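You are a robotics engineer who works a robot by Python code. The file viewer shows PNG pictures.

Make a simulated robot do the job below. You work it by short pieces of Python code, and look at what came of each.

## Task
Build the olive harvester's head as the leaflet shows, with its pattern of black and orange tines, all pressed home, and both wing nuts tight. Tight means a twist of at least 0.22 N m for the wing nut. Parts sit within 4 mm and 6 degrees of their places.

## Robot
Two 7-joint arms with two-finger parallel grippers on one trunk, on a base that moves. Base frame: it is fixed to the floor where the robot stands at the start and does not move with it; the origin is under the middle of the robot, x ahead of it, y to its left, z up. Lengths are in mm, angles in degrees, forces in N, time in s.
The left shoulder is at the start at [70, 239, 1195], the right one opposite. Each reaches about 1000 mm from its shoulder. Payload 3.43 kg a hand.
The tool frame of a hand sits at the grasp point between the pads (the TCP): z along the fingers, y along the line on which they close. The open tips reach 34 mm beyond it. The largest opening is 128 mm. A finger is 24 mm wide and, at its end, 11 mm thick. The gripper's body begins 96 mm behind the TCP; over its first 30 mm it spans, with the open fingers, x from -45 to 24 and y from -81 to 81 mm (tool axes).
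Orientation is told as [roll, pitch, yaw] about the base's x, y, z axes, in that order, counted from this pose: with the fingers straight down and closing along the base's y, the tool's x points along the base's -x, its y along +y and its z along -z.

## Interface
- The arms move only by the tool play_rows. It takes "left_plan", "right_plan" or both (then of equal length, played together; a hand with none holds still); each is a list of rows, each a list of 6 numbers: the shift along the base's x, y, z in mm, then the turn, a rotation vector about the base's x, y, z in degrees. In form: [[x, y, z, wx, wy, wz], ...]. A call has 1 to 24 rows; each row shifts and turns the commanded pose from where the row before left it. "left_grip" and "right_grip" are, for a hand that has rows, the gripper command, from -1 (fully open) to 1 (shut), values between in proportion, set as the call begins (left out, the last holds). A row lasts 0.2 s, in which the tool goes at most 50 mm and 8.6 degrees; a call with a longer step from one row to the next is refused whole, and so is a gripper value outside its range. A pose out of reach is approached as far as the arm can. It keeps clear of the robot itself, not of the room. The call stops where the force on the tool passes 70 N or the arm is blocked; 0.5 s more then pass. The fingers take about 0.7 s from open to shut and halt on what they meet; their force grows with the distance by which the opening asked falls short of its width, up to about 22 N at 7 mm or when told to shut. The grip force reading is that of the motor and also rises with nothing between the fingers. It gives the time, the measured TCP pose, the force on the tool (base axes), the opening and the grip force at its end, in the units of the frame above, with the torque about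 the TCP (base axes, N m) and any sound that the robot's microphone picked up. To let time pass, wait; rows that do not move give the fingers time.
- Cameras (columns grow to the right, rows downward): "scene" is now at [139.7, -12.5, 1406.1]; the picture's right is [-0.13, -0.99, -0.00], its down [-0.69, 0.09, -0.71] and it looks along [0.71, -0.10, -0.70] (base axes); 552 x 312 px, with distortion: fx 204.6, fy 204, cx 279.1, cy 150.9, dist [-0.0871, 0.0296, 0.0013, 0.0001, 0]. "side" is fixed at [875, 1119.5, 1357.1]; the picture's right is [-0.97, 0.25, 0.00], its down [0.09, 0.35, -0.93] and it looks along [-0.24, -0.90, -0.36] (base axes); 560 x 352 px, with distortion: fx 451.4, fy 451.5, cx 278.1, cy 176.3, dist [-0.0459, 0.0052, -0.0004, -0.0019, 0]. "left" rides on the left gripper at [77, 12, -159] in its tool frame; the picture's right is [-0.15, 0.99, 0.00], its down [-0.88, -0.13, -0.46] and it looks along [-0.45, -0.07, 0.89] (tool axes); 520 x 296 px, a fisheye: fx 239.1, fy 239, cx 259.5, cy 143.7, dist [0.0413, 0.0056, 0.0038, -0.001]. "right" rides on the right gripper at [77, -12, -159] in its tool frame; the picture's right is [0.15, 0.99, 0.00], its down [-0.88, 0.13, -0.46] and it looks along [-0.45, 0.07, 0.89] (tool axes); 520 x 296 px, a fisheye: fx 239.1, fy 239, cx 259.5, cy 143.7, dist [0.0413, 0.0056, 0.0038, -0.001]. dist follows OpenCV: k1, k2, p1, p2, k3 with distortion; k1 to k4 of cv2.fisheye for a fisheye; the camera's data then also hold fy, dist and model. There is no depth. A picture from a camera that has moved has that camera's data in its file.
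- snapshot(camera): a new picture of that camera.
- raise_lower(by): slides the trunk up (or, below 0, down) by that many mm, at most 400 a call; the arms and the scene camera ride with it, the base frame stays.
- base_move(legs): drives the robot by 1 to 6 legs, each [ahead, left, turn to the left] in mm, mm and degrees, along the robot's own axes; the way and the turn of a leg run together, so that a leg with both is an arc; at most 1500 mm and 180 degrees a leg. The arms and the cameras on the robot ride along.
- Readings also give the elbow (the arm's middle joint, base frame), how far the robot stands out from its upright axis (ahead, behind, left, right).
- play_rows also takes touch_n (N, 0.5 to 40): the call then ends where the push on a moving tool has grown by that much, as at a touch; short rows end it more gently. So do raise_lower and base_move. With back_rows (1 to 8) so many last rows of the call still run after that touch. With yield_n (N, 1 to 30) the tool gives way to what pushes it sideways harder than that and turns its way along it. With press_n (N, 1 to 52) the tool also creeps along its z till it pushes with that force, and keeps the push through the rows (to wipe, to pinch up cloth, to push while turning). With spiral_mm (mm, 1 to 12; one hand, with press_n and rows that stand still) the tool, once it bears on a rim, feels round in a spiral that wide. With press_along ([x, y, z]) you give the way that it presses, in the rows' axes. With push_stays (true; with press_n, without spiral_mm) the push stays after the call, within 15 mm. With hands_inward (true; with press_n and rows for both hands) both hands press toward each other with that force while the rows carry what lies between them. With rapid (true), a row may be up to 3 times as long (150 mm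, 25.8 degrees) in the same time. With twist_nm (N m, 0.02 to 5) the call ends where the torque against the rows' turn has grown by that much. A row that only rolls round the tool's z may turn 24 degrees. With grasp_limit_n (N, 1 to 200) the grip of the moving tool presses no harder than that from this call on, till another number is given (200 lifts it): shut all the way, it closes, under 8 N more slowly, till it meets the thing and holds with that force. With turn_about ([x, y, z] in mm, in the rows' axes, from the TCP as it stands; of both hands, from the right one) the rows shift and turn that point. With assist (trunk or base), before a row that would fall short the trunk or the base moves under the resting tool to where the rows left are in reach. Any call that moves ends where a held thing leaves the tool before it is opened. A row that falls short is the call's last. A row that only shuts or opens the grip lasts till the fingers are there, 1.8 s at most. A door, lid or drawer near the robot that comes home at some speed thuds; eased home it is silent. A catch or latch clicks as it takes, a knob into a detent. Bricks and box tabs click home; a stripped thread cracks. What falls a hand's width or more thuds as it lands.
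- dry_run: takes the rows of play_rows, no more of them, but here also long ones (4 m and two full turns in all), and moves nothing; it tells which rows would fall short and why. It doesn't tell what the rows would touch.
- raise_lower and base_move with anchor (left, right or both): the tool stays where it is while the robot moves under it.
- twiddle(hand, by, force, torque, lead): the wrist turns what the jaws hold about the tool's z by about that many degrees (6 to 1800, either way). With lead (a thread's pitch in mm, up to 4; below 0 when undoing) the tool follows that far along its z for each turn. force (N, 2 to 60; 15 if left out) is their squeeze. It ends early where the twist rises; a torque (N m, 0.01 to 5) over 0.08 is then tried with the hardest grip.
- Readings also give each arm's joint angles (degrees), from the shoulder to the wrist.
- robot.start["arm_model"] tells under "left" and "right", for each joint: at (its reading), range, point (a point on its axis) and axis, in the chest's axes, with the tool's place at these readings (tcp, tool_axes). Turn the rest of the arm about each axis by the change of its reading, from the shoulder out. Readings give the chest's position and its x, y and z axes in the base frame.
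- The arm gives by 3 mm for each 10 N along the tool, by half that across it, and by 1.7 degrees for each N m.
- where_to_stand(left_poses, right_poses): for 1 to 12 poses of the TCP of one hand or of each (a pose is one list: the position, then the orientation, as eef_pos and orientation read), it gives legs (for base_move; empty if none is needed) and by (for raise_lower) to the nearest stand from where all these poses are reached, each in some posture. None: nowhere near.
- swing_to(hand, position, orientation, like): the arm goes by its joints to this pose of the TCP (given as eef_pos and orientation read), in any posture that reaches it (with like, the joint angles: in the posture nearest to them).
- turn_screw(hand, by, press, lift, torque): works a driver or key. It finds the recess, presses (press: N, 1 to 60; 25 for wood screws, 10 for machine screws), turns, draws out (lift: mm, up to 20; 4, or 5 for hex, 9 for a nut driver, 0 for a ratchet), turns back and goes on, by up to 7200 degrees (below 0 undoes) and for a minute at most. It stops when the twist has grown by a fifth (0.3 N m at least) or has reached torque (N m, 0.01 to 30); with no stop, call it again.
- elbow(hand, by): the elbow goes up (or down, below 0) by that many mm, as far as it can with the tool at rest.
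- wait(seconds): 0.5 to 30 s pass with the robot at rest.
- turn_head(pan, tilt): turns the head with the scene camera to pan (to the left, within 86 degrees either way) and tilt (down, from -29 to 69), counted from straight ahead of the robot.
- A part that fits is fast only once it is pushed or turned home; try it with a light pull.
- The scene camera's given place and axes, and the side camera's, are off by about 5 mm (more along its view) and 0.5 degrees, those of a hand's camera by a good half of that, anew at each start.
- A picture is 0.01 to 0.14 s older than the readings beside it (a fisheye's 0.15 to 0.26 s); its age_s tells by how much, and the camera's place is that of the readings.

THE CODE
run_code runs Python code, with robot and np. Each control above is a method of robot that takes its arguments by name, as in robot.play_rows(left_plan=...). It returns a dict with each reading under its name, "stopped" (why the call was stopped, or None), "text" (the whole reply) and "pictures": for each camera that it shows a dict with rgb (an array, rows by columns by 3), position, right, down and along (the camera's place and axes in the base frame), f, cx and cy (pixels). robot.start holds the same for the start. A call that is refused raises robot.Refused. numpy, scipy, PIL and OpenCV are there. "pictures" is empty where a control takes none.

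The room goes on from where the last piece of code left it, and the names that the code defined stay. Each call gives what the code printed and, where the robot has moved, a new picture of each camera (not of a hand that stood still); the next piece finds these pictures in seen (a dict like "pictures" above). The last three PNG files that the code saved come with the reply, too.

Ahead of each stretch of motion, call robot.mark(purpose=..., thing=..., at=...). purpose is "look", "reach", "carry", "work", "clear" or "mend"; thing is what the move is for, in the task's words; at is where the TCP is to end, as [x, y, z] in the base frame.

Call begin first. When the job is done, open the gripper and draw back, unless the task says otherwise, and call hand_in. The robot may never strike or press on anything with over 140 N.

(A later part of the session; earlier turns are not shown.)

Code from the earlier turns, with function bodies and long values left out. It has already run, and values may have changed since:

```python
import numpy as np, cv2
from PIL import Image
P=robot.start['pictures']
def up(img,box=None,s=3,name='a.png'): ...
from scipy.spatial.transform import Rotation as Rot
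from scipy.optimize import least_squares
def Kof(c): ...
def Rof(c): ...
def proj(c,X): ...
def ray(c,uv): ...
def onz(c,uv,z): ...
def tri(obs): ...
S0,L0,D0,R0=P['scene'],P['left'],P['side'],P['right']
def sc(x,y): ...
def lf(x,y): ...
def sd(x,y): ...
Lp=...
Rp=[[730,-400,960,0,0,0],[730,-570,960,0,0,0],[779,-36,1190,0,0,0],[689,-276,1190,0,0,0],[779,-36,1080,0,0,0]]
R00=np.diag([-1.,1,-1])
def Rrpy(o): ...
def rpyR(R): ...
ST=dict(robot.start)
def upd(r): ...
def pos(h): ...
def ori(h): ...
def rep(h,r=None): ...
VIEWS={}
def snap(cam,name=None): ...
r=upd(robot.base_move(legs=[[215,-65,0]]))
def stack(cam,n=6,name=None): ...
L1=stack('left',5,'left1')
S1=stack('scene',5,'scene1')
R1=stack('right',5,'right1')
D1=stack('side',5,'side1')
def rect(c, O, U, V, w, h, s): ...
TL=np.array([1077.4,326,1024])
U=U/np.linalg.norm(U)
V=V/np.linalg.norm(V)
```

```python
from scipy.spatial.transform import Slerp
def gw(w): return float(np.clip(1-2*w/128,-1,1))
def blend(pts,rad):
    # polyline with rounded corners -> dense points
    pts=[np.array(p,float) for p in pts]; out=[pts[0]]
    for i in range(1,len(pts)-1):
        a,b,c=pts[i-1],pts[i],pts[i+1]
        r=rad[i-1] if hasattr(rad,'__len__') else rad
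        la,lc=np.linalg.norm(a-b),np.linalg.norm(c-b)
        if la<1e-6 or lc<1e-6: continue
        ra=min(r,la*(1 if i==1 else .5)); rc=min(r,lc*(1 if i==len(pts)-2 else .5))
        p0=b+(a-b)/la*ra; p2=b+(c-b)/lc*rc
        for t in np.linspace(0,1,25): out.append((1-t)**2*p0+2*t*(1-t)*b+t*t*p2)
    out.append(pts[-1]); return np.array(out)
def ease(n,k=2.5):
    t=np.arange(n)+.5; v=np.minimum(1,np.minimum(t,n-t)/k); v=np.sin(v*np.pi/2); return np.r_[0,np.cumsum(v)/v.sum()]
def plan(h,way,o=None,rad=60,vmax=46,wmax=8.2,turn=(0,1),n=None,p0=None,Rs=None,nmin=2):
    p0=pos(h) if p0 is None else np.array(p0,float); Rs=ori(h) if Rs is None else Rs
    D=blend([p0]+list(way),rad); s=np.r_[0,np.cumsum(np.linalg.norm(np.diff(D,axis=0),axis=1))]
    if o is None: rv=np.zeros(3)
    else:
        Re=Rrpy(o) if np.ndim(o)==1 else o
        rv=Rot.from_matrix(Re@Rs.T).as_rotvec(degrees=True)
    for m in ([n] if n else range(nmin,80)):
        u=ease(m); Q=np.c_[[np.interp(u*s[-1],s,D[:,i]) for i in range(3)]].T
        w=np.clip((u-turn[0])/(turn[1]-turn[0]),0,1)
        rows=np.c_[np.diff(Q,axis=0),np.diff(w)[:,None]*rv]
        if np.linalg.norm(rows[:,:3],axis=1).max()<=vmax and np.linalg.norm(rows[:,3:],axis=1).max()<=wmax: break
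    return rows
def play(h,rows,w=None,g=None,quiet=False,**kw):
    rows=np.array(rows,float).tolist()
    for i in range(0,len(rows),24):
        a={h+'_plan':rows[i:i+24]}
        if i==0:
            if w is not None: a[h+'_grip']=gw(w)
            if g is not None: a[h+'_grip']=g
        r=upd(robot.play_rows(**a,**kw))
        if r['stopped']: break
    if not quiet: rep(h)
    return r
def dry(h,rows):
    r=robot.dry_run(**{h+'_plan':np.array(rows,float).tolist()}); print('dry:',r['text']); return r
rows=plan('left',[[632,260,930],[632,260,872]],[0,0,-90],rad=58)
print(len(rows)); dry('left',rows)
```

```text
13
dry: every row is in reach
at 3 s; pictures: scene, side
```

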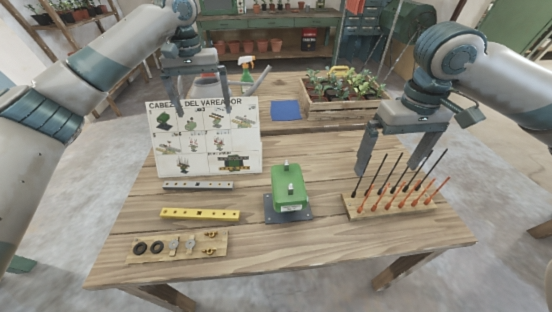

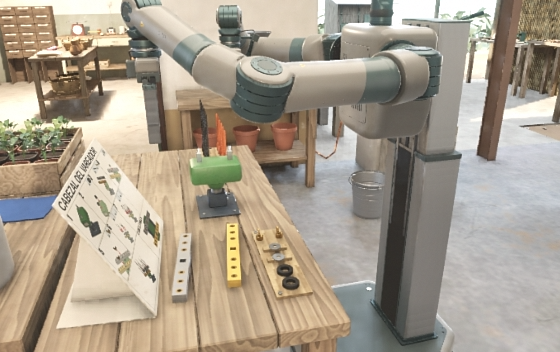

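```python
robot.mark(purpose='reach',thing='rubber ring',at=[632,260,803])
rows=plan('left',[[632,260,930],[632,260,862]],[0,0,-90],rad=58)
r=play('left',rows,w=64); print(r['text'])
L2=stack('left',4,'left2')
up(L2['rgb'],None,3,'a.png')
```

```text
left t 6.3 p [632.0, 260.4, 865.1] o [-0.1, 0.1, -89.7] F [0.6, -0.6, 0.8] T [-0.02, 0.01, -0.03] w 63.9 g 0.1 | stop: None
clock: 6.3
left_eef_pos: [632.0, 260.4, 865.1]
left_orientation: [-0.1, 0.1, -89.7]
left_contact_force: [0.6, -0.6, 0.8]
left_torque: [-0.02, 0.01, -0.03]
left_gripper_width: 63.9
left_grasp_force: 0.1
left_joint angles: [69.7, 67.5, -84.3, 134.4, 75.3, -86.1, -22.7]
left_elbow: [469.8, 557.9, 1132.1]
right_eef_pos: [641.5, -364.1, 1068.2]
right_orientation: [0.0, 0.1, -0.1]
right_contact_force: [-0.4, 0.2, 0.1]
right_torque: [-0.04, 0.01, -0.01]
right_gripper_width: 128.0
right_grasp_force: 0.1
right_joint angles: [81.7, 59.0, -58.4, 132.8, 104.0, -110.6, 75.2]
right_elbow: [527.4, -661.1, 1178.8]
left joints allow a turn about the tool's z of: [150.0, -190.0]
trunk travel left (down, up): [-675.0, 265.0]
robot x, y, heading: [216.2, -69.0, -0.3]
stands out: [481.0, 299.0, 693.0, 671.0]
chest position: [219.2, -65.3, 1198.3]
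chest axes: [[1.0, -0.0017, -0.0031], [0.0017, 1.0, -0.0001], [0.0031, 0.0001, 1.0]]
head pan, tilt: [-7.7, 44.1]
at 6 s; pictures: scene, left, side, a.png
```

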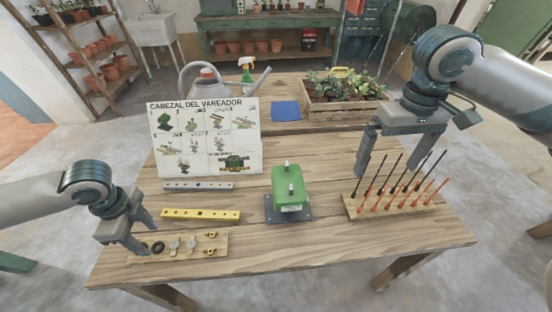

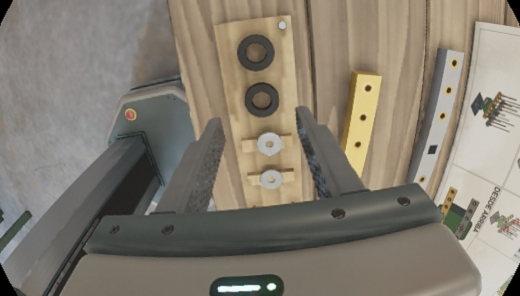

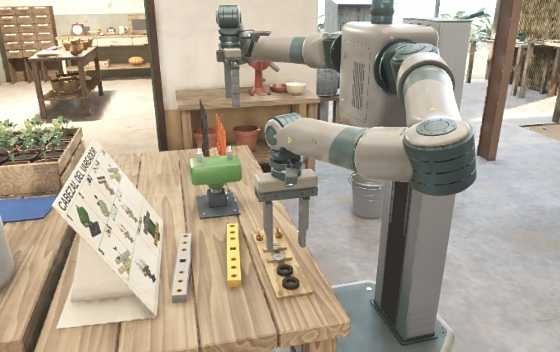

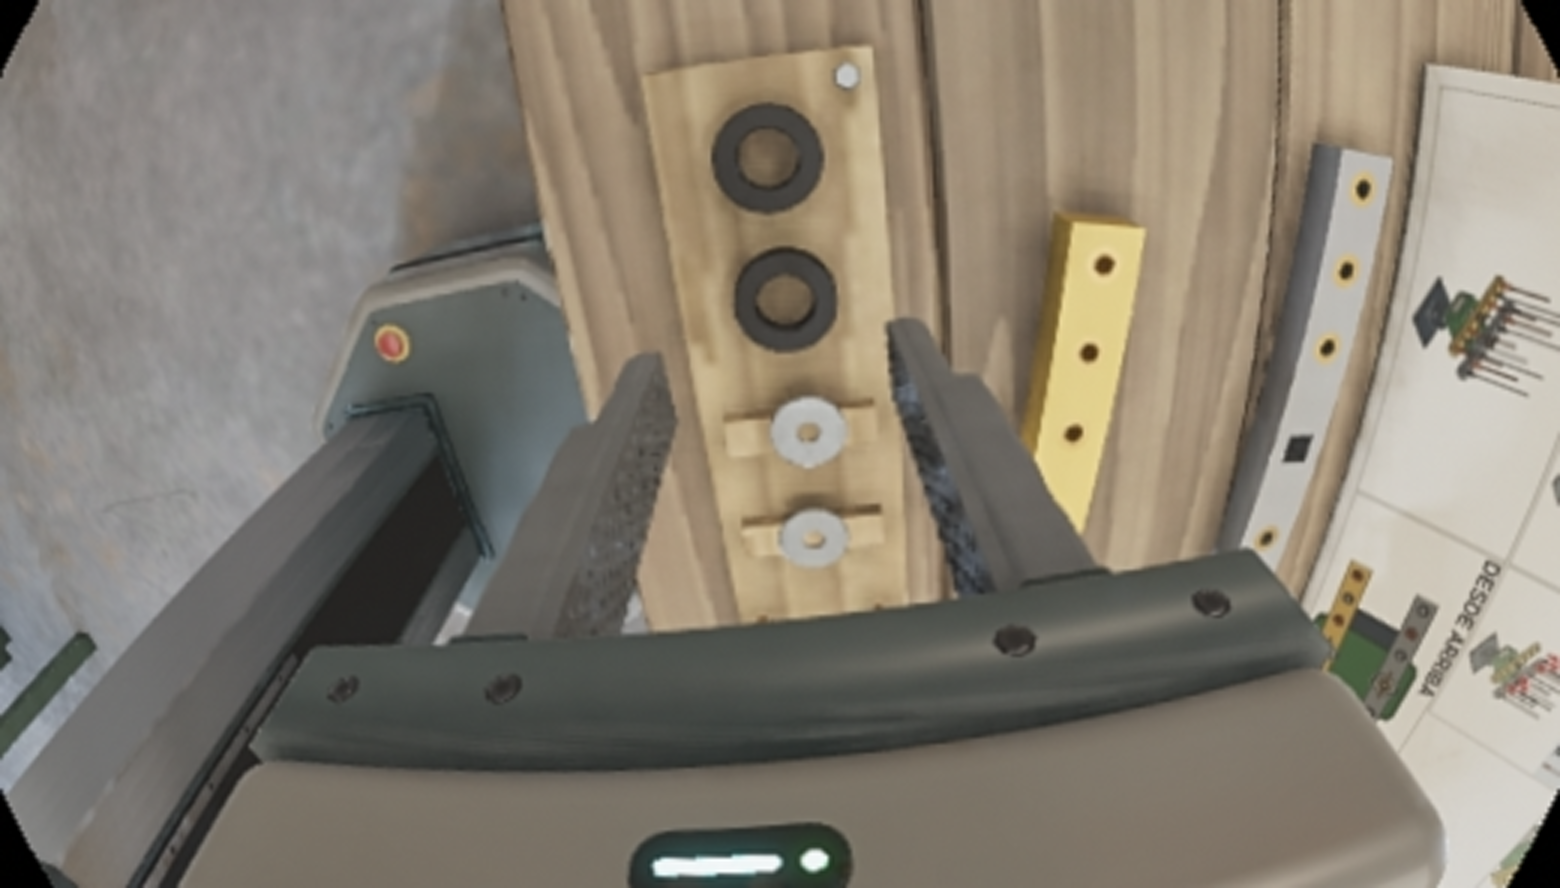

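```python
S2=stack('scene',5,'scene2')
CAL={k:np.zeros(6) for k in ('left','right','scene','side')}
def corr(c,cal=None,ex=None):
    p=(CAL[c['cam']] if cal is None else cal)
    if ex is not None: p=p+ex
    R=Rof(c); d=dict(c)
    d['position']=np.array(c['position'])+R.T@p[:3]
    R2=Rot.from_rotvec(p[3:],degrees=True).as_matrix()@R
    d['right'],d['down'],d['along']=R2
    return d
def patch(c,X,half,s=6):
    # top view: right = -y, down = -x
    return rect(c,np.array(X,float)+[half,half,0],[0,-1,0],[-1,0,0],2*half,2*half,s)
def symc(c,X,r,search=5,s=4):
    half=r+search+2; g=patch(c,X,half,s).astype(np.float32)
    n=g.shape[0]; m=int(r*s); yy,xx=np.mgrid[-m:m+1,-m:m+1]; W=((xx**2+yy**2)<=m*m).astype(np.float32)[...,None]
    k=int(search*s); c0=n//2; Sx=np.zeros((2*k+1,2*k+1))
    for i in range(-k,k+1):
        for j in range(-k,k+1):
            a=g[c0+i-m:c0+i+m+1,c0+j-m:c0+j+m+1]; a=(a-(a*W).sum((0,1))/W.sum())*W
            b=a[::-1,::-1]; c9=np.rot90(a)
            Sx[i+k,j+k]=(0.5*(a*b).sum()+0.5*(a*c9).sum())/((a*a).sum()+1e-6)
    i,j=np.unravel_index(Sx.argmax(),Sx.shape); di=dj=0
    if 0<i<2*k and 0<j<2*k:
        di=.5*(Sx[i-1,j]-Sx[i+1,j])/(Sx[i-1,j]-2*Sx[i,j]+Sx[i+1,j]); dj=.5*(Sx[i,j-1]-Sx[i,j+1])/(Sx[i,j-1]-2*Sx[i,j]+Sx[i,j+1])
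    Y=np.array(X,float)+[half-(c0+i-k+di+.5)/s,half-(c0+j-k+dj+.5)/s,0]
    return Y,proj(c,Y)[0],Sx.max()
F={}
for nm,a,b in (('y',np.array([750.4,262.3,780]),np.array([715.5,24.7,780])),('g',np.array([873,286.3,780]),np.array([842.6,48.2,780]))):
    for i,t in enumerate([-120,-86,-52,0,52,86,120]): F[nm+str(i)]=((a+b)/2+(b-a)/240*t,9)
F['ring1']=(np.array([633.3,312.2,778]),23);F['ring2']=(np.array([632,260.3,778]),23)
F['wash1']=(np.array([633.5,208.9,780]),13);F['wash2']=(np.array([630,158.3,780]),13)
F['boltNL']=(np.array([689.7,-91,768]),7);F['boltFL']=(np.array([779.4,-93.9,768]),7)
F['boltNR']=(onz(S1,((110+792.5/4-.5),(130+340.5/4-.5)),768),7)
F['scr1']=(onz(L2,lf(847,75),770),6)
vis={'left0':[k for k in F if k!='boltNR'],'left1':['g%d'%i for i in range(7)]+['boltFL'],'left2':['ring1','ring2','wash1','wash2','y0','y1','y2','g0','g1','g2','g3','g4','scr1'],
'scene0':list(F),'scene1':list(F),'side1':[k for k in F if k!='boltNR'],'right1':['boltNR'],'right0':['boltNR','boltNL']}
OBS={}
def measure(v,ks,search=5,minq=.6):
    c=corr(VIEWS[v]); out=[]
    for k in ks:
        Y,uv,q=symc(c,F[k][0],F[k][1],search); out.append('%s(%.1f,%.1f|%.2f)'%(k,*(Y-F[k][0])[:2],q))
        if q>minq and np.abs(Y-F[k][0]).max()<search-.2: OBS[(v,k)]=uv
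    print(v,' '.join(out))
for v,ks in vis.items(): measure(v,ks,7)
```

```text
left0 y0(1.0,1.4|0.98) y1(0.8,0.8|0.98) y2(0.6,-0.0|0.99) y3(0.3,2.3|0.94) y4(1.3,4.6|0.99) y5(0.8,4.1|0.99) y6(0.6,3.3|0.98) g0(-1.1,1.5|0.99) g1(-1.2,0.6|0.99) g2(-1.0,0.0|0.98) g3(-0.8,2.3|0.97) g4(-0.6,4.6|0.98) g5(-0.7,4.3|0.98) g6(-0.5,3.6|0.97) ring1(1.3,-0.3|0.89) ring2(1.5,0.6|0.93) wash1(2.1,1.5|0.88) wash2(2.2,1.5|0.73) boltNL(0.5,4.2|0.97) boltFL(1.1,4.8|0.98) scr1(6.5,3.2|0.54)
left1 g0(0.5,4.4|0.99) g1(0.4,3.3|0.99) g2(0.2,2.4|0.98) g3(0.5,4.4|0.97) g4(0.6,6.6|0.99) g5(0.5,5.5|0.99) g6(0.7,4.9|0.99) boltFL(0.9,6.2|0.95)
left2 ring1(0.6,3.2|0.93) ring2(0.8,4.7|0.88) wash1(1.2,2.9|0.89) wash2(1.1,2.7|0.55) y0(0.8,2.9|0.99) y1(0.4,2.2|0.99) y2(0.2,1.5|0.99) g0(-0.2,3.6|0.99) g1(-0.5,2.8|0.99) g2(-0.7,2.1|0.98) g3(-0.9,4.6|0.99) g4(-0.4,6.9|0.96) scr1(-0.1,-0.1|0.76)
scene0 y0(-3.9,-0.6|0.97) y1(-4.2,-1.4|0.98) y2(-4.9,-2.5|0.96) y3(-5.6,-1.2|0.94) y4(-4.9,0.7|0.98) y5(-5.2,-0.3|0.98) y6(-5.9,-1.5|0.98) g0(-5.4,-1.0|0.88) g1(-6.1,-2.5|0.91) g2(-6.3,-3.1|0.96) g3(-6.3,-1.9|0.95) g4(-6.6,0.8|0.95) g5(-6.9,-0.1|0.92) g6(-7.1,-1.4|0.89) ring1(-7.1,-1.4|0.66) ring2(-7.1,-1.1|0.58) wash1(-0.8,1.6|0.35) wash2(-2.9,0.1|0.08) boltNL(-5.7,-0.1|0.92) boltFL(-5.0,-0.4|-0.09) boltNR(0.8,-2.9|0.88) scr1(-6.6,-3.4|0.76)
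scene1 y0(-3.4,3.2|0.97) y1(-3.7,2.2|0.99) y2(-4.1,0.8|0.99) y3(-4.6,2.5|0.95) y4(-5.2,4.4|0.97) y5(-5.6,3.2|0.99) y6(-5.5,2.1|0.99) g0(-3.9,2.6|0.97) g1(-3.8,1.2|0.98) g2(-4.1,0.3|0.97) g3(-5.0,2.0|0.97) g4(-4.0,3.9|0.96) g5(-4.4,3.0|0.97) g6(-4.8,1.4|0.94) ring1(-6.8,1.5|0.74) ring2(-7.1,1.9|0.81) wash1(-0.7,5.0|0.18) wash2(-3.1,3.6|0.53) boltNL(-6.1,3.3|0.97) boltFL(-4.6,3.0|0.95) boltNR(0.5,0.1|0.98) scr1(-6.2,-0.9|0.82)
side1 y0(1.9,-4.8|0.97) y1(1.7,-5.9|0.97) y2(1.1,-7.1|0.95) y3(1.8,-5.5|0.78) y4(1.7,-5.1|0.97) y5(1.7,-5.7|0.95) y6(1.4,-7.1|0.90) g0(2.0,-2.7|0.99) g1(1.9,-4.2|0.99) g2(1.8,-5.8|0.98) g3(2.2,-4.0|0.95) g4(2.5,-2.9|0.98) g5(2.6,-4.4|0.97) g6(2.6,-6.0|0.96) ring1(3.2,6.1|0.54) ring2(3.3,5.3|0.48) wash1(4.5,1.9|0.19) wash2(3.0,0.5|0.45) boltNL(4.8,-3.5|0.46) boltFL(-0.9,1.8|0.24) scr1(0.1,-1.4|0.53)
right1 boltNR(6.9,5.4|0.51)
right0 boltNR(3.6,-3.6|0.29) boltNL(5.3,6.5|0.94)
at 6 s; pictures: none, as the robot has not moved
```

```python
PRI={'left':(3,.3),'right':(3,.3),'scene':(5,.5),'side':(5,.5)}
SIG={}
def ba(verbose=True,extra=None):
    ks=[k for k in F if sum(1 for (v,kk) in OBS if kk==k)>=2]
    ob=[(v,k) for (v,k) in OBS if k in ks]
    vs=sorted({v for v,k in ob}); cams=list(CAL)
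    x0=np.r_[np.concatenate([CAL[c] for c in cams]),np.zeros(6*len(vs)),np.concatenate([F[k][0] for k in ks])]
    byv={v:[k for (vv,k) in ob if vv==v] for v in vs}
    def un(x):
        cal={c:x[6*i:6*i+6] for i,c in enumerate(cams)}; o=24
        ex={v:x[o+6*i:o+6*i+6] for i,v in enumerate(vs)}; o+=6*len(vs)
        return cal,ex,{k:x[o+3*i:o+3*i+3] for i,k in enumerate(ks)}
    def res(x,det=False):
        cal,ex,X=un(x); out=[];D={}
        for v in vs:
            c=corr(VIEWS[v],cal[VIEWS[v]['cam']],ex[v])
            e=proj(c,[X[k] for k in byv[v]])-np.array([OBS[(v,k)] for k in byv[v]])
            sg=np.array([SIG.get((v,k),.2) for k in byv[v]])[:,None]
            out.append((e/sg).ravel()); D[v]=e
            out.append(ex[v]/([.02]*3+[.003]*3 if v.startswith('side') else [.3]*3+[.05]*3))
        for c in cams: out.append(cal[c]/([PRI[c][0]]*3+[PRI[c][1]]*3))
        if extra: out.append(extra(cal,X))
        return D if det else np.concatenate(out)
    s=least_squares(res,x0,loss='soft_l1',f_scale=2.)
    cal,ex,X=un(s.x); C=np.sqrt(np.diag(np.linalg.pinv(s.jac.T@s.jac))); sc_,_,sX=un(C)
    for c in cams: CAL[c]=cal[c].copy()
    global EX; EX={v:ex[v].copy() for v in vs}
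    for k in ks: F[k]=(X[k].copy(),F[k][1])
    if verbose:
        for c in cams: print(c,CAL[c],'+-',sc_[c])
        D=res(s.x,True)
        for v in vs: print(v,len(D[v]),'rms %.2f'%np.sqrt((D[v]**2).mean()),ex[v],[ (byv[v][i],D[v][i].round(1)) for i in range(len(D[v])) if np.abs(D[v][i]).max()>.7])
        for k in ks:
            if verbose is True or any(k.startswith(p) for p in verbose): print(k,X[k],'+-',sX[k])
for key in list(OBS):
    if key[1].startswith(('ring','wash')):
        if not key[0].startswith('left'): del OBS[key]
        else: SIG[key]=.5
ba()
for v,ks in vis.items():
    measure(v,[k for k in ks if v.startswith('left') or not k.startswith(('ring','wash'))],3,.75)
ba()
up(L1['rgb'],(0,0,200,100),7,'a.png');up(R1['rgb'],(40,40,440,200),3.8,'b.png');up(D1['rgb'],(175,90,265,225),8,'c.png')
```

```text
left [ 1.34 -1.22 -2.    0.42 -0.08  0.26] +- [1.02 1.56 2.34 0.16 0.16 0.15]
right [ 0.63  0.19 -0.23  0.02 -0.07  0.01] +- [2.41 2.41 2.94 0.24 0.23 0.29]
scene [-2.65 -2.32 11.12 -0.32  0.36  0.44] +- [2.85 3.11 2.62 0.2  0.2  0.17]
side [ 0.96 -0.    1.07  0.17  0.03  0.14] +- [3.17 3.85 3.27 0.19 0.16 0.25]
left0 19 rms 0.09 [ 0.11 -0.02 -0.18 -0.   -0.04 -0.  ] []
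left1 8 rms 0.05 [-0.11  0.01  0.12  0.01  0.03  0.01] []
left2 11 rms 0.06 [ 0.01 -0.    0.04  0.    0.   -0.01] []
right0 1 rms 0.01 [ 0.01  0.   -0.    0.   -0.    0.  ] []
scene0 15 rms 0.06 [-0.04 -0.02  0.03 -0.02  0.01 -0.01] []
scene1 18 rms 0.07 [ 0.03  0.01 -0.    0.01 -0.01  0.01] []
side1 12 rms 0.03 [ 0. -0.  0.  0.  0.  0.] []
y0 [752.65 265.8  781.65] +- [0.6  0.7  2.64]
y1 [747.61 231.39 781.67] +- [0.61 0.73 2.64]
y2 [742.62 196.83 781.79] +- [0.64 0.76 2.67]
y3 [735.33 147.51 781.31] +- [0.7  0.81 2.7 ]
y4 [728.31  98.28 781.92] +- [0.77 0.87 2.74]
y5 [723.32  63.89 781.58] +- [0.81 0.93 2.77]
y6 [718.6   29.32 781.31] +- [0.98 1.   2.95]
g0 [874.24 290.99 781.01] +- [0.71 0.73 2.74]
g1 [870.01 256.26 780.95] +- [0.71 0.73 2.74]
g2 [865.7  221.74 781.16] +- [0.71 0.74 2.74]
g3 [859.71 172.14 780.89] +- [0.74 0.77 2.75]
g4 [853.44 122.69 781.2 ] +- [0.81 0.82 2.8 ]
g5 [849.21  88.08 781.28] +- [0.86 0.87 2.83]
g6 [845.19  53.54 781.31] +- [0.91 0.92 2.86]
ring1 [635.14 314.87 774.92] +- [0.77 0.88 3.84]
ring2 [634.26 263.4  774.53] +- [0.79 0.97 3.42]
wash1 [636.51 211.7  781.83] +- [0.81 1.09 3.16]
boltNL [692.69 -84.53 771.67] +- [1.13 1.25 2.92]
boltFL [783.02 -86.75 771.71] +- [1.15 1.22 2.95]
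boltNR [ 689.86 -215.35  772.07] +- [2.97 1.83 5.09]
scr1 [666.03 339.66 768.51] +- [0.65 0.72 2.84]
left0 y0(-0.0,-0.6|0.98) y1(0.1,-0.5|0.98) y2(0.0,-0.5|0.99) y3(-0.1,-0.4|0.94) y4(0.3,-0.4|0.99) y5(0.1,-0.3|0.99) y6(-0.0,-0.4|0.98) g0(-0.2,-0.7|0.99) g1(-0.3,-0.8|0.99) g2(-0.0,-0.7|0.98) g3(0.0,-0.7|0.97) g4(-0.1,-0.7|0.98) g5(-0.1,-0.3|0.98) g6(-0.1,-0.4|0.97) ring1(0.7,-0.7|0.89) ring2(0.7,-0.6|0.93) wash1(0.4,-0.5|0.88) wash2(2.9,2.1|0.60) boltNL(0.0,-0.5|0.97) boltFL(-0.0,-0.5|0.98) scr1(-0.4,-3.1|0.27)
left1 g0(-0.0,0.8|0.99) g1(-0.1,0.7|0.99) g2(-0.1,0.5|0.98) g3(-0.1,0.5|0.97) g4(-0.1,0.5|0.99) g5(-0.2,0.2|0.99) g6(-0.1,0.4|0.99) boltFL(-0.1,0.4|0.94)
left2 ring1(-0.1,0.0|0.92) ring2(-0.2,0.0|0.87) wash1(-0.1,0.0|0.89) wash2(2.9,0.9|0.55) y0(0.0,0.0|0.99) y1(-0.0,-0.0|0.99) y2(0.0,-0.0|0.99) g0(0.0,-0.0|0.99) g1(0.1,0.0|0.99) g2(0.0,0.1|0.99) g3(0.1,0.1|0.98) g4(0.5,0.0|0.96) scr1(0.0,0.0|0.75)
scene0 y0(-0.5,-0.2|0.97) y1(-0.3,-0.0|0.97) y2(-0.6,0.0|0.96) y3(-0.6,-0.4|0.94) y4(-0.4,-0.6|0.98) y5(0.1,-0.5|0.98) y6(-0.2,-0.6|0.98) g0(-0.7,-0.2|0.88) g1(-1.0,-0.4|0.90) g2(-1.0,-0.2|0.95) g3(-0.7,-0.5|0.95) g4(-1.1,0.1|0.95) g5(-1.2,0.2|0.91) g6(-1.9,-0.1|0.92) boltNL(-0.4,-0.2|0.92) boltFL(-0.8,-0.4|-0.09) boltNR(-0.4,-0.2|0.88) scr1(-0.1,0.4|0.76)
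scene1 y0(0.3,0.3|0.97) y1(0.4,0.3|0.99) y2(0.4,0.1|0.99) y3(0.5,0.3|0.95) y4(-0.4,0.1|0.97) y5(-0.1,0.0|0.99) y6(0.3,0.2|0.99) g0(0.3,0.2|0.97) g1(0.8,0.0|0.97) g2(0.7,0.1|0.97) g3(0.0,0.3|0.97) g4(1.1,0.3|0.96) g5(0.9,0.5|0.97) g6(0.6,-0.1|0.94) boltNL(0.1,0.3|0.97) boltFL(0.1,0.2|0.95) boltNR(0.3,0.2|0.98) scr1(-0.1,-0.2|0.82)
side1 y0(0.0,0.1|0.97) y1(0.0,0.2|0.97) y2(-0.3,0.2|0.97) y3(0.1,-0.1|0.79) y4(-0.2,-0.1|0.97) y5(-0.1,-0.1|0.95) y6(-0.7,-1.3|0.97) g0(0.1,0.0|0.99) g1(-0.0,-0.0|0.98) g2(-0.1,-0.1|0.98) g3(-0.1,-0.0|0.96) g4(0.0,0.1|0.98) g5(0.1,0.1|0.97) g6(-0.0,-0.0|0.96) boltNL(-0.9,-3.1|0.81) boltFL(0.2,-1.5|0.82) scr1(-1.5,1.4|0.53)
right1 boltNR(-3.1,0.4|0.97)
right0 boltNR(-1.6,-1.1|0.88) boltNL(-0.0,-0.1|0.94)
left [ 1.53 -1.02 -1.74  0.38 -0.03  0.26] +- [0.94 1.46 2.26 0.14 0.14 0.14]
right [ 0.63  0.55 -0.13  0.04 -0.04  0.16] +- [2.36 2.39 2.85 0.24 0.23 0.26]
scene [-2.97 -1.91 10.86 -0.33  0.31  0.44] +- [2.75 3.01 2.51 0.2  0.19 0.16]
side [ 0.17 -0.66  1.86  0.23  0.    0.18] +- [2.93 3.57 3.11 0.17 0.15 0.23]
left0 19 rms 0.09 [ 0.13 -0.02 -0.2  -0.   -0.04 -0.  ] []
left1 8 rms 0.06 [-0.12  0.01  0.14  0.02  0.03  0.02] []
left2 12 rms 0.06 [ 0.01 -0.    0.04 -0.    0.01 -0.01] []
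right0 2 rms 0.05 [ 0.01  0.01 -0.    0.   -0.    0.  ] []
scene0 17 rms 0.07 [-0.05 -0.02  0.02 -0.02  0.01 -0.01] []
scene1 18 rms 0.07 [ 0.04  0.01  0.    0.01 -0.01  0.01] []
side1 15 rms 0.04 [ 0. -0.  0.  0.  0.  0.] []
y0 [752.62 265.61 781.3 ] +- [0.59 0.65 2.55]
y1 [747.58 231.2  781.3 ] +- [0.6  0.67 2.55]
y2 [742.51 196.67 781.43] +- [0.61 0.71 2.55]
y3 [735.3  147.34 780.88] +- [0.69 0.76 2.58]
y4 [728.29  98.09 781.43] +- [0.75 0.82 2.61]
y5 [723.29  63.69 781.06] +- [0.79 0.87 2.63]
y6 [718.26  29.16 781.4 ] +- [0.84 0.93 2.66]
g0 [874.22 290.75 780.64] +- [0.7  0.66 2.66]
g1 [869.99 256.02 780.55] +- [0.69 0.67 2.65]
g2 [865.68 221.51 780.73] +- [0.7  0.68 2.65]
g3 [859.67 171.91 780.43] +- [0.73 0.72 2.65]
g4 [853.49 122.53 780.78] +- [0.77 0.77 2.65]
g5 [849.17  87.88 780.71] +- [0.83 0.81 2.7 ]
g6 [845.16  53.27 780.64] +- [0.88 0.86 2.71]
ring1 [635.11 314.75 774.61] +- [0.77 0.84 3.79]
ring2 [634.18 263.27 774.27] +- [0.79 0.94 3.36]
wash1 [636.42 211.57 781.55] +- [0.8  1.06 3.1 ]
boltNL [692.48 -84.69 771.74] +- [1.1  1.19 2.79]
boltFL [782.92 -87.02 771.51] +- [1.09 1.19 2.82]
boltNR [ 690.2  -215.98  770.51] +- [2.1  1.42 3.92]
scr1 [666.04 339.55 767.98] +- [0.64 0.68 2.74]
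at 6 s; pictures: a.png, b.png, c.png
```

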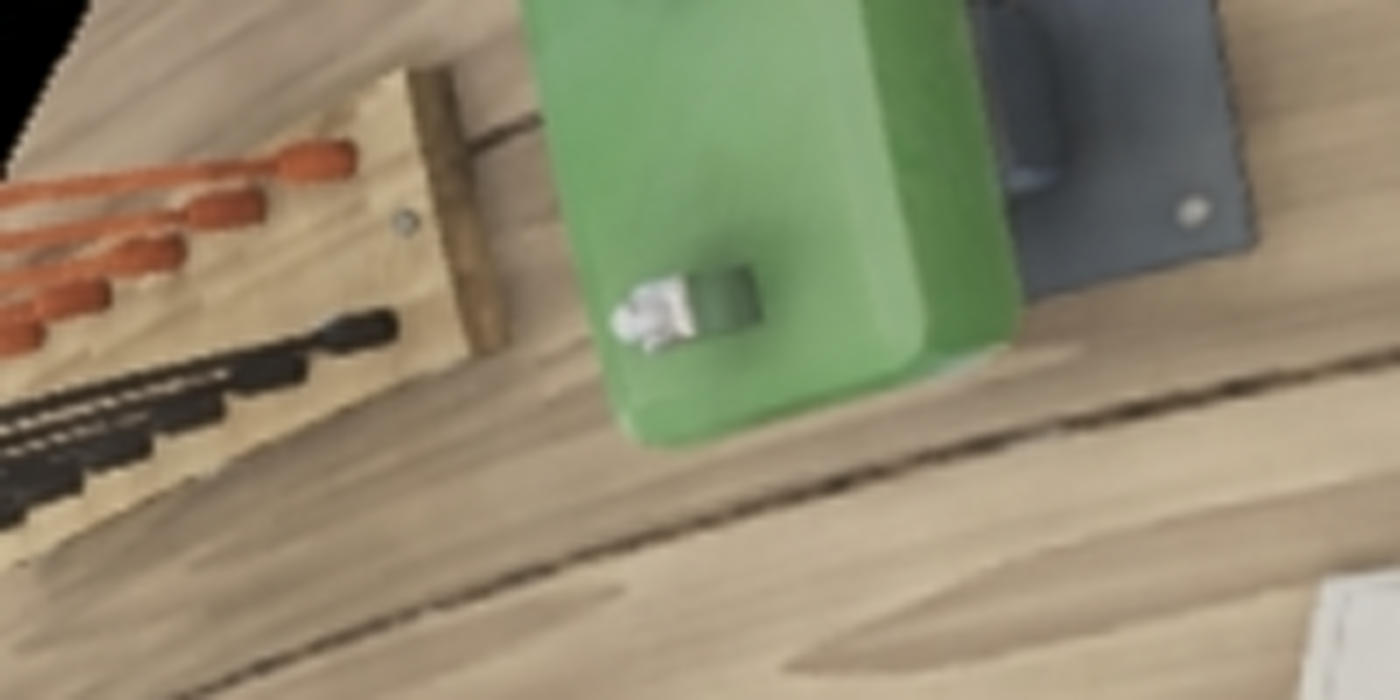

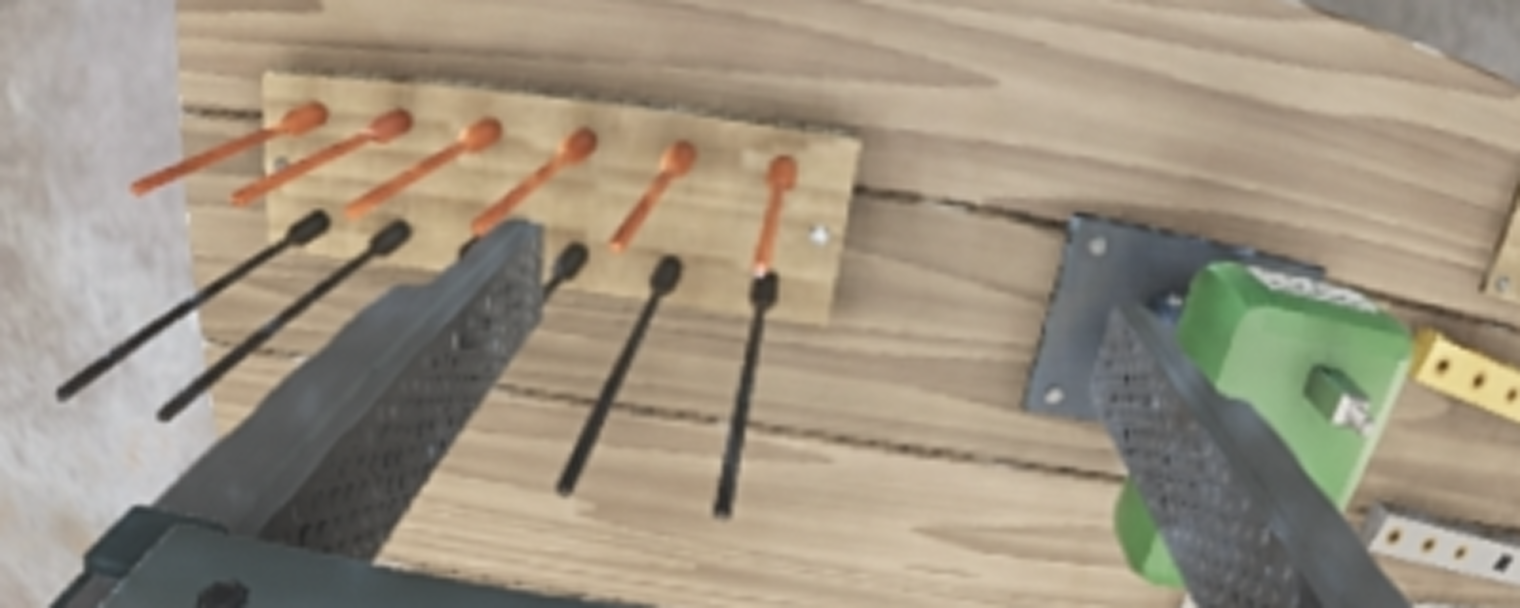

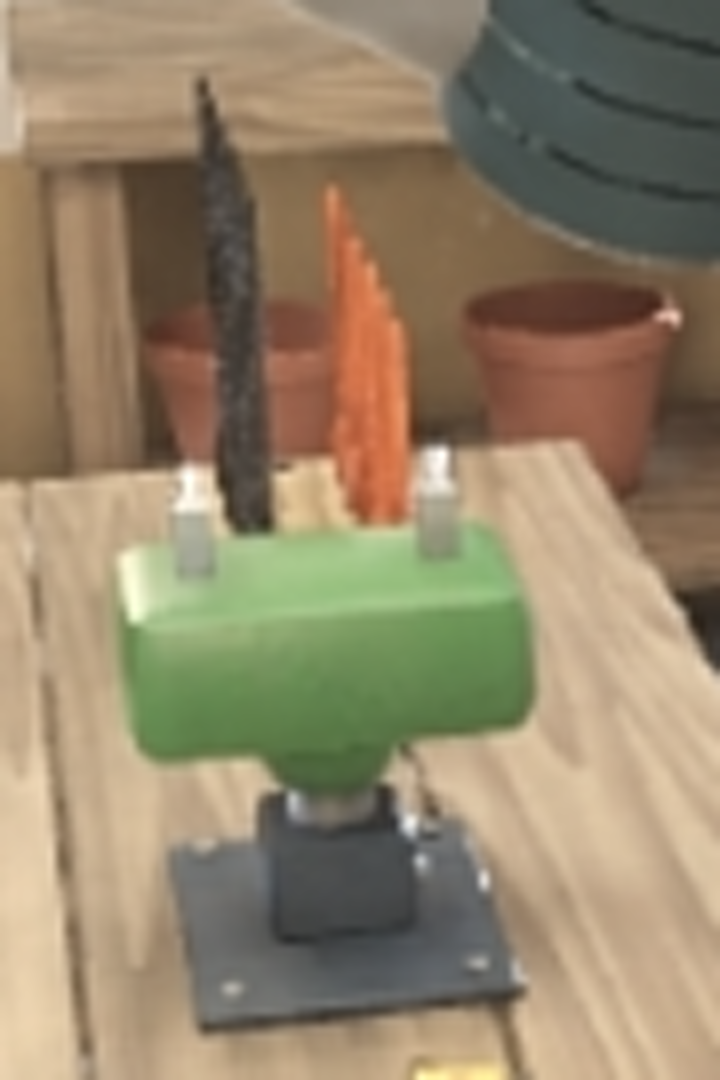

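```python
def crop(c,box,s,marks=None,name=None):
    im=cv2.resize(c['rgb'][box[1]:box[3],box[0]:box[2]],None,fx=s,fy=s,interpolation=cv2.INTER_CUBIC)
    if marks is not None:
        for uv in marks:
            p=(int(round((uv[0]-box[0]+.5)*s-.5)),int(round((uv[1]-box[1]+.5)*s-.5))); cv2.circle(im,p,1,(255,0,0),-1)
    if name: Image.fromarray(im).save(name)
    return im
def unc(box,s): return lambda x,y:(box[0]+(x+.5)/s-.5,box[1]+(y+.5)/s-.5)
def T2W(c,p): return c['tcp']+np.atleast_2d(p)@c['Rt'].T
ims=[]
for v in('left0','left2'):
    c=corr(VIEWS[v]); w=c['w']/2
    m=proj(c,T2W(c,[[x,s*w,z] for s in(-1,1) for x,z in[(6,34),(-6,34),(12,20),(-12,20),(12,0),(-12,0)]]))
    ims.append(crop(c,(150,90,380,170),6,m))
Image.fromarray(np.vstack(ims)).save('a.png')
crop(D1,(240,215,325,305),12,None,'b.png')
Image.fromarray(rect(corr(L2),[700,370,775],[0,-1,0],[-1,0,0],250,130,6)).save('c.png')
```

```text
at 6 s; pictures: a.png, b.png, c.png
```

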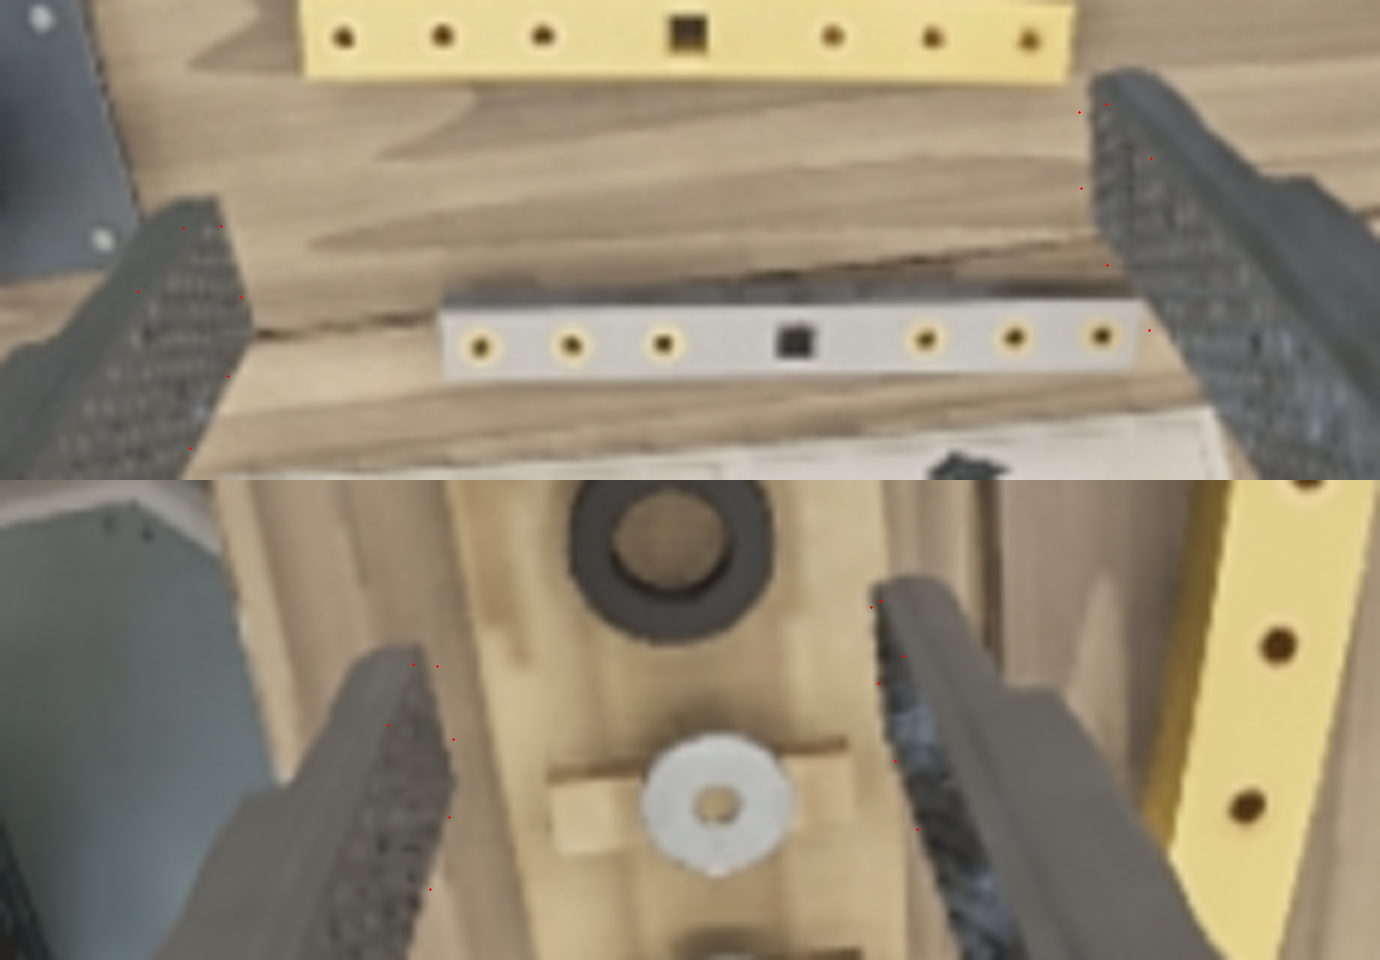

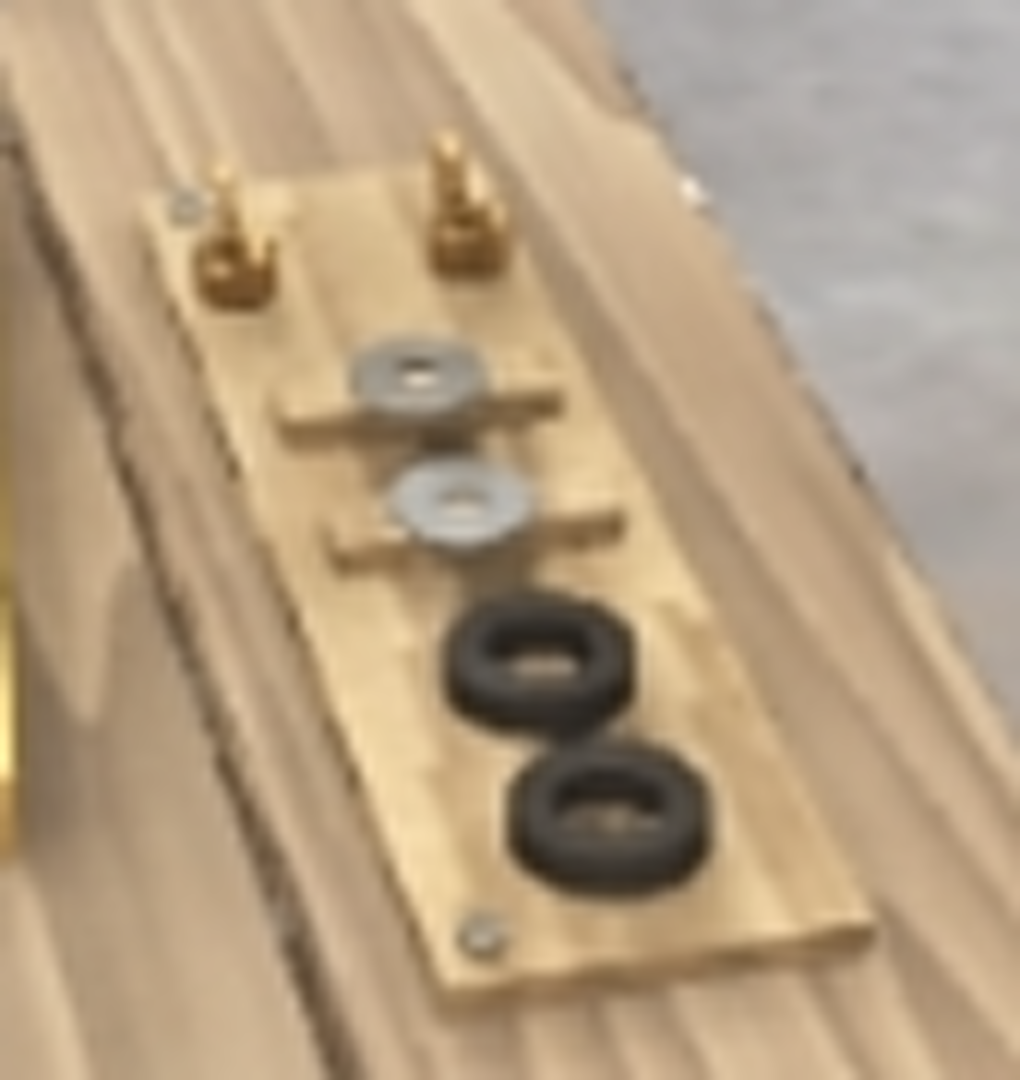

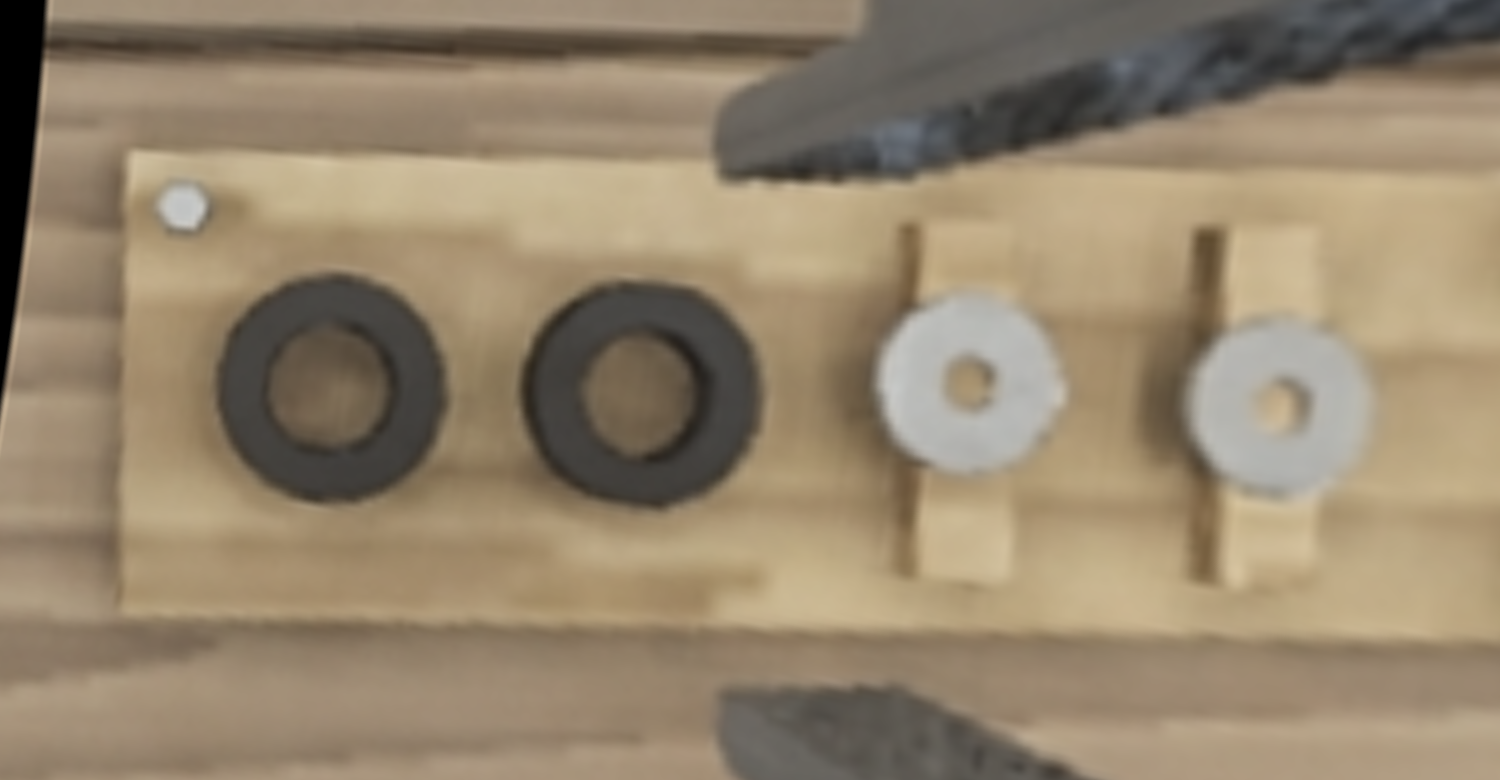

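```python
def go(h,way,o=None,w=None,g=None,rad=60,vmax=46,turn=(0,1),quiet=False,nmin=2,wmax=8.2,**kw):
    if np.ndim(way)==1: way=[way]
    return play(h,plan(h,way,o,rad,vmax,wmax=wmax,turn=turn,nmin=nmin),w=w,g=g,quiet=quiet,**kw)
Z6=[0,0,0,0,0,0]
go('left',[634.2,263.3,812],[0,0,-90],w=52,vmax=25)
go('left',[634.2,263.3,803],[0,0,-90],vmax=5,touch_n=3)
L3=stack('left',3,'left3'); crop(L3,(150,20,380,220),5,None,'a.png')
```

```text
left t 7.4 p [632.7, 263.1, 812.4] o [0.2, -0.1, -90.2] F [-0.9, -1.2, -0.8] T [0.03, 0.02, 0.0] w 51.9 g 0.1 | stop: None
left t 8.7 p [632.9, 264.0, 802.0] o [0.0, -0.1, -90.3] F [-0.4, 0.1, 0.4] T [-0.01, -0.03, 0.0] w 51.9 g 0.0 | stop: stopped in row 2 (left hand): the force on the tool changed by as much as was asked; the commanded pose now lies on the row's line, as far along as the tool got
at 9 s; pictures: scene, left, side, a.png
```

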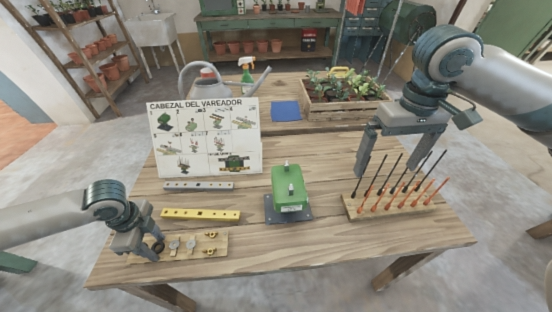

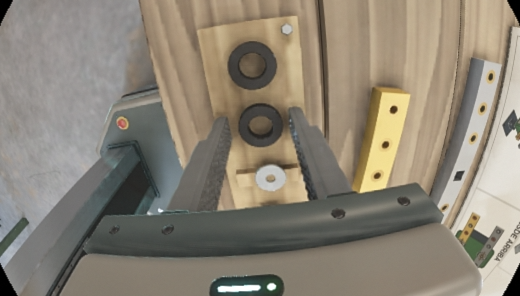

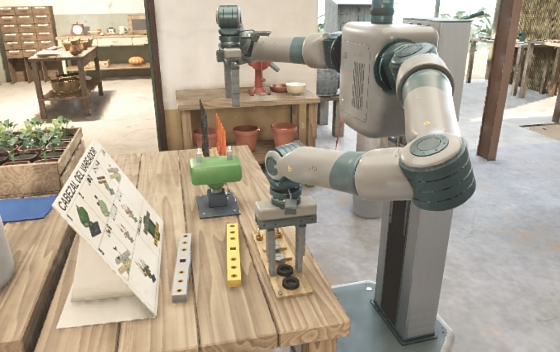

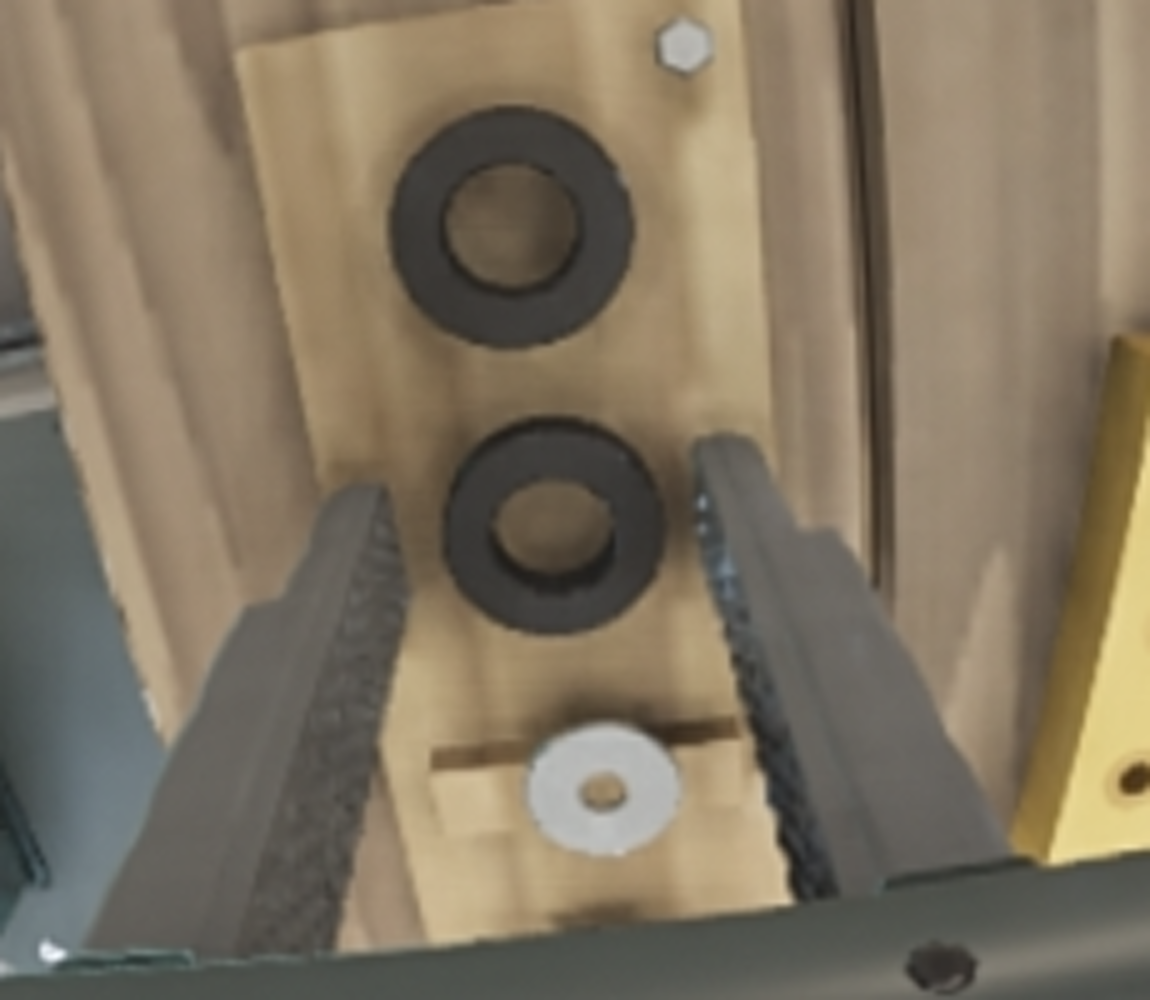

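```python
play('left',[[.5,-.3,1,0,0,0],Z6,Z6],g=1)
L4=stack('left',3,'left4')
measure('left3',['ring1','wash1','y0','y1','y2','g0','g1','g2','scr1'],3,.7)
ims=[]
cr={'left0':[(75,112,107,136),(97,156,129,180)],'left1':[(82,32,114,56)],'scene1':[(274,176,306,200),(270,154,302,178)],'side1':[(213,142,245,166),(183,143,215,167)],'right1':[(376,132,408,156)]}
for v,bs in cr.items():
    for b in bs: ims.append(crop(VIEWS[v],b,15))
Image.fromarray(np.vstack([np.hstack(ims[0:3]),np.hstack(ims[3:6]),np.hstack(ims[6:8]+[ims[7]*0])])).save('a.png')
crop(L4,(150,20,380,220),4,None,'b.png')
```

```text
left t 9.8 p [634.7, 263.0, 803.2] o [-0.1, -0.1, -90.3] F [0.0, -0.9, -0.3] T [-0.01, 0.03, 0.01] w 37.2 g 22.6 | stop: None
left3 ring1(1.0,-0.2|0.89) wash1(0.7,0.2|0.93) y0(0.6,-0.1|0.99) y1(0.6,-0.0|0.99) y2(0.7,0.0|0.99) g0(0.2,-0.5|0.99) g1(0.4,-0.3|0.99) g2(0.2,-0.3|0.98) scr1(1.2,-0.5|0.61)
at 10 s; pictures: scene, left, side, a.png, b.png
```

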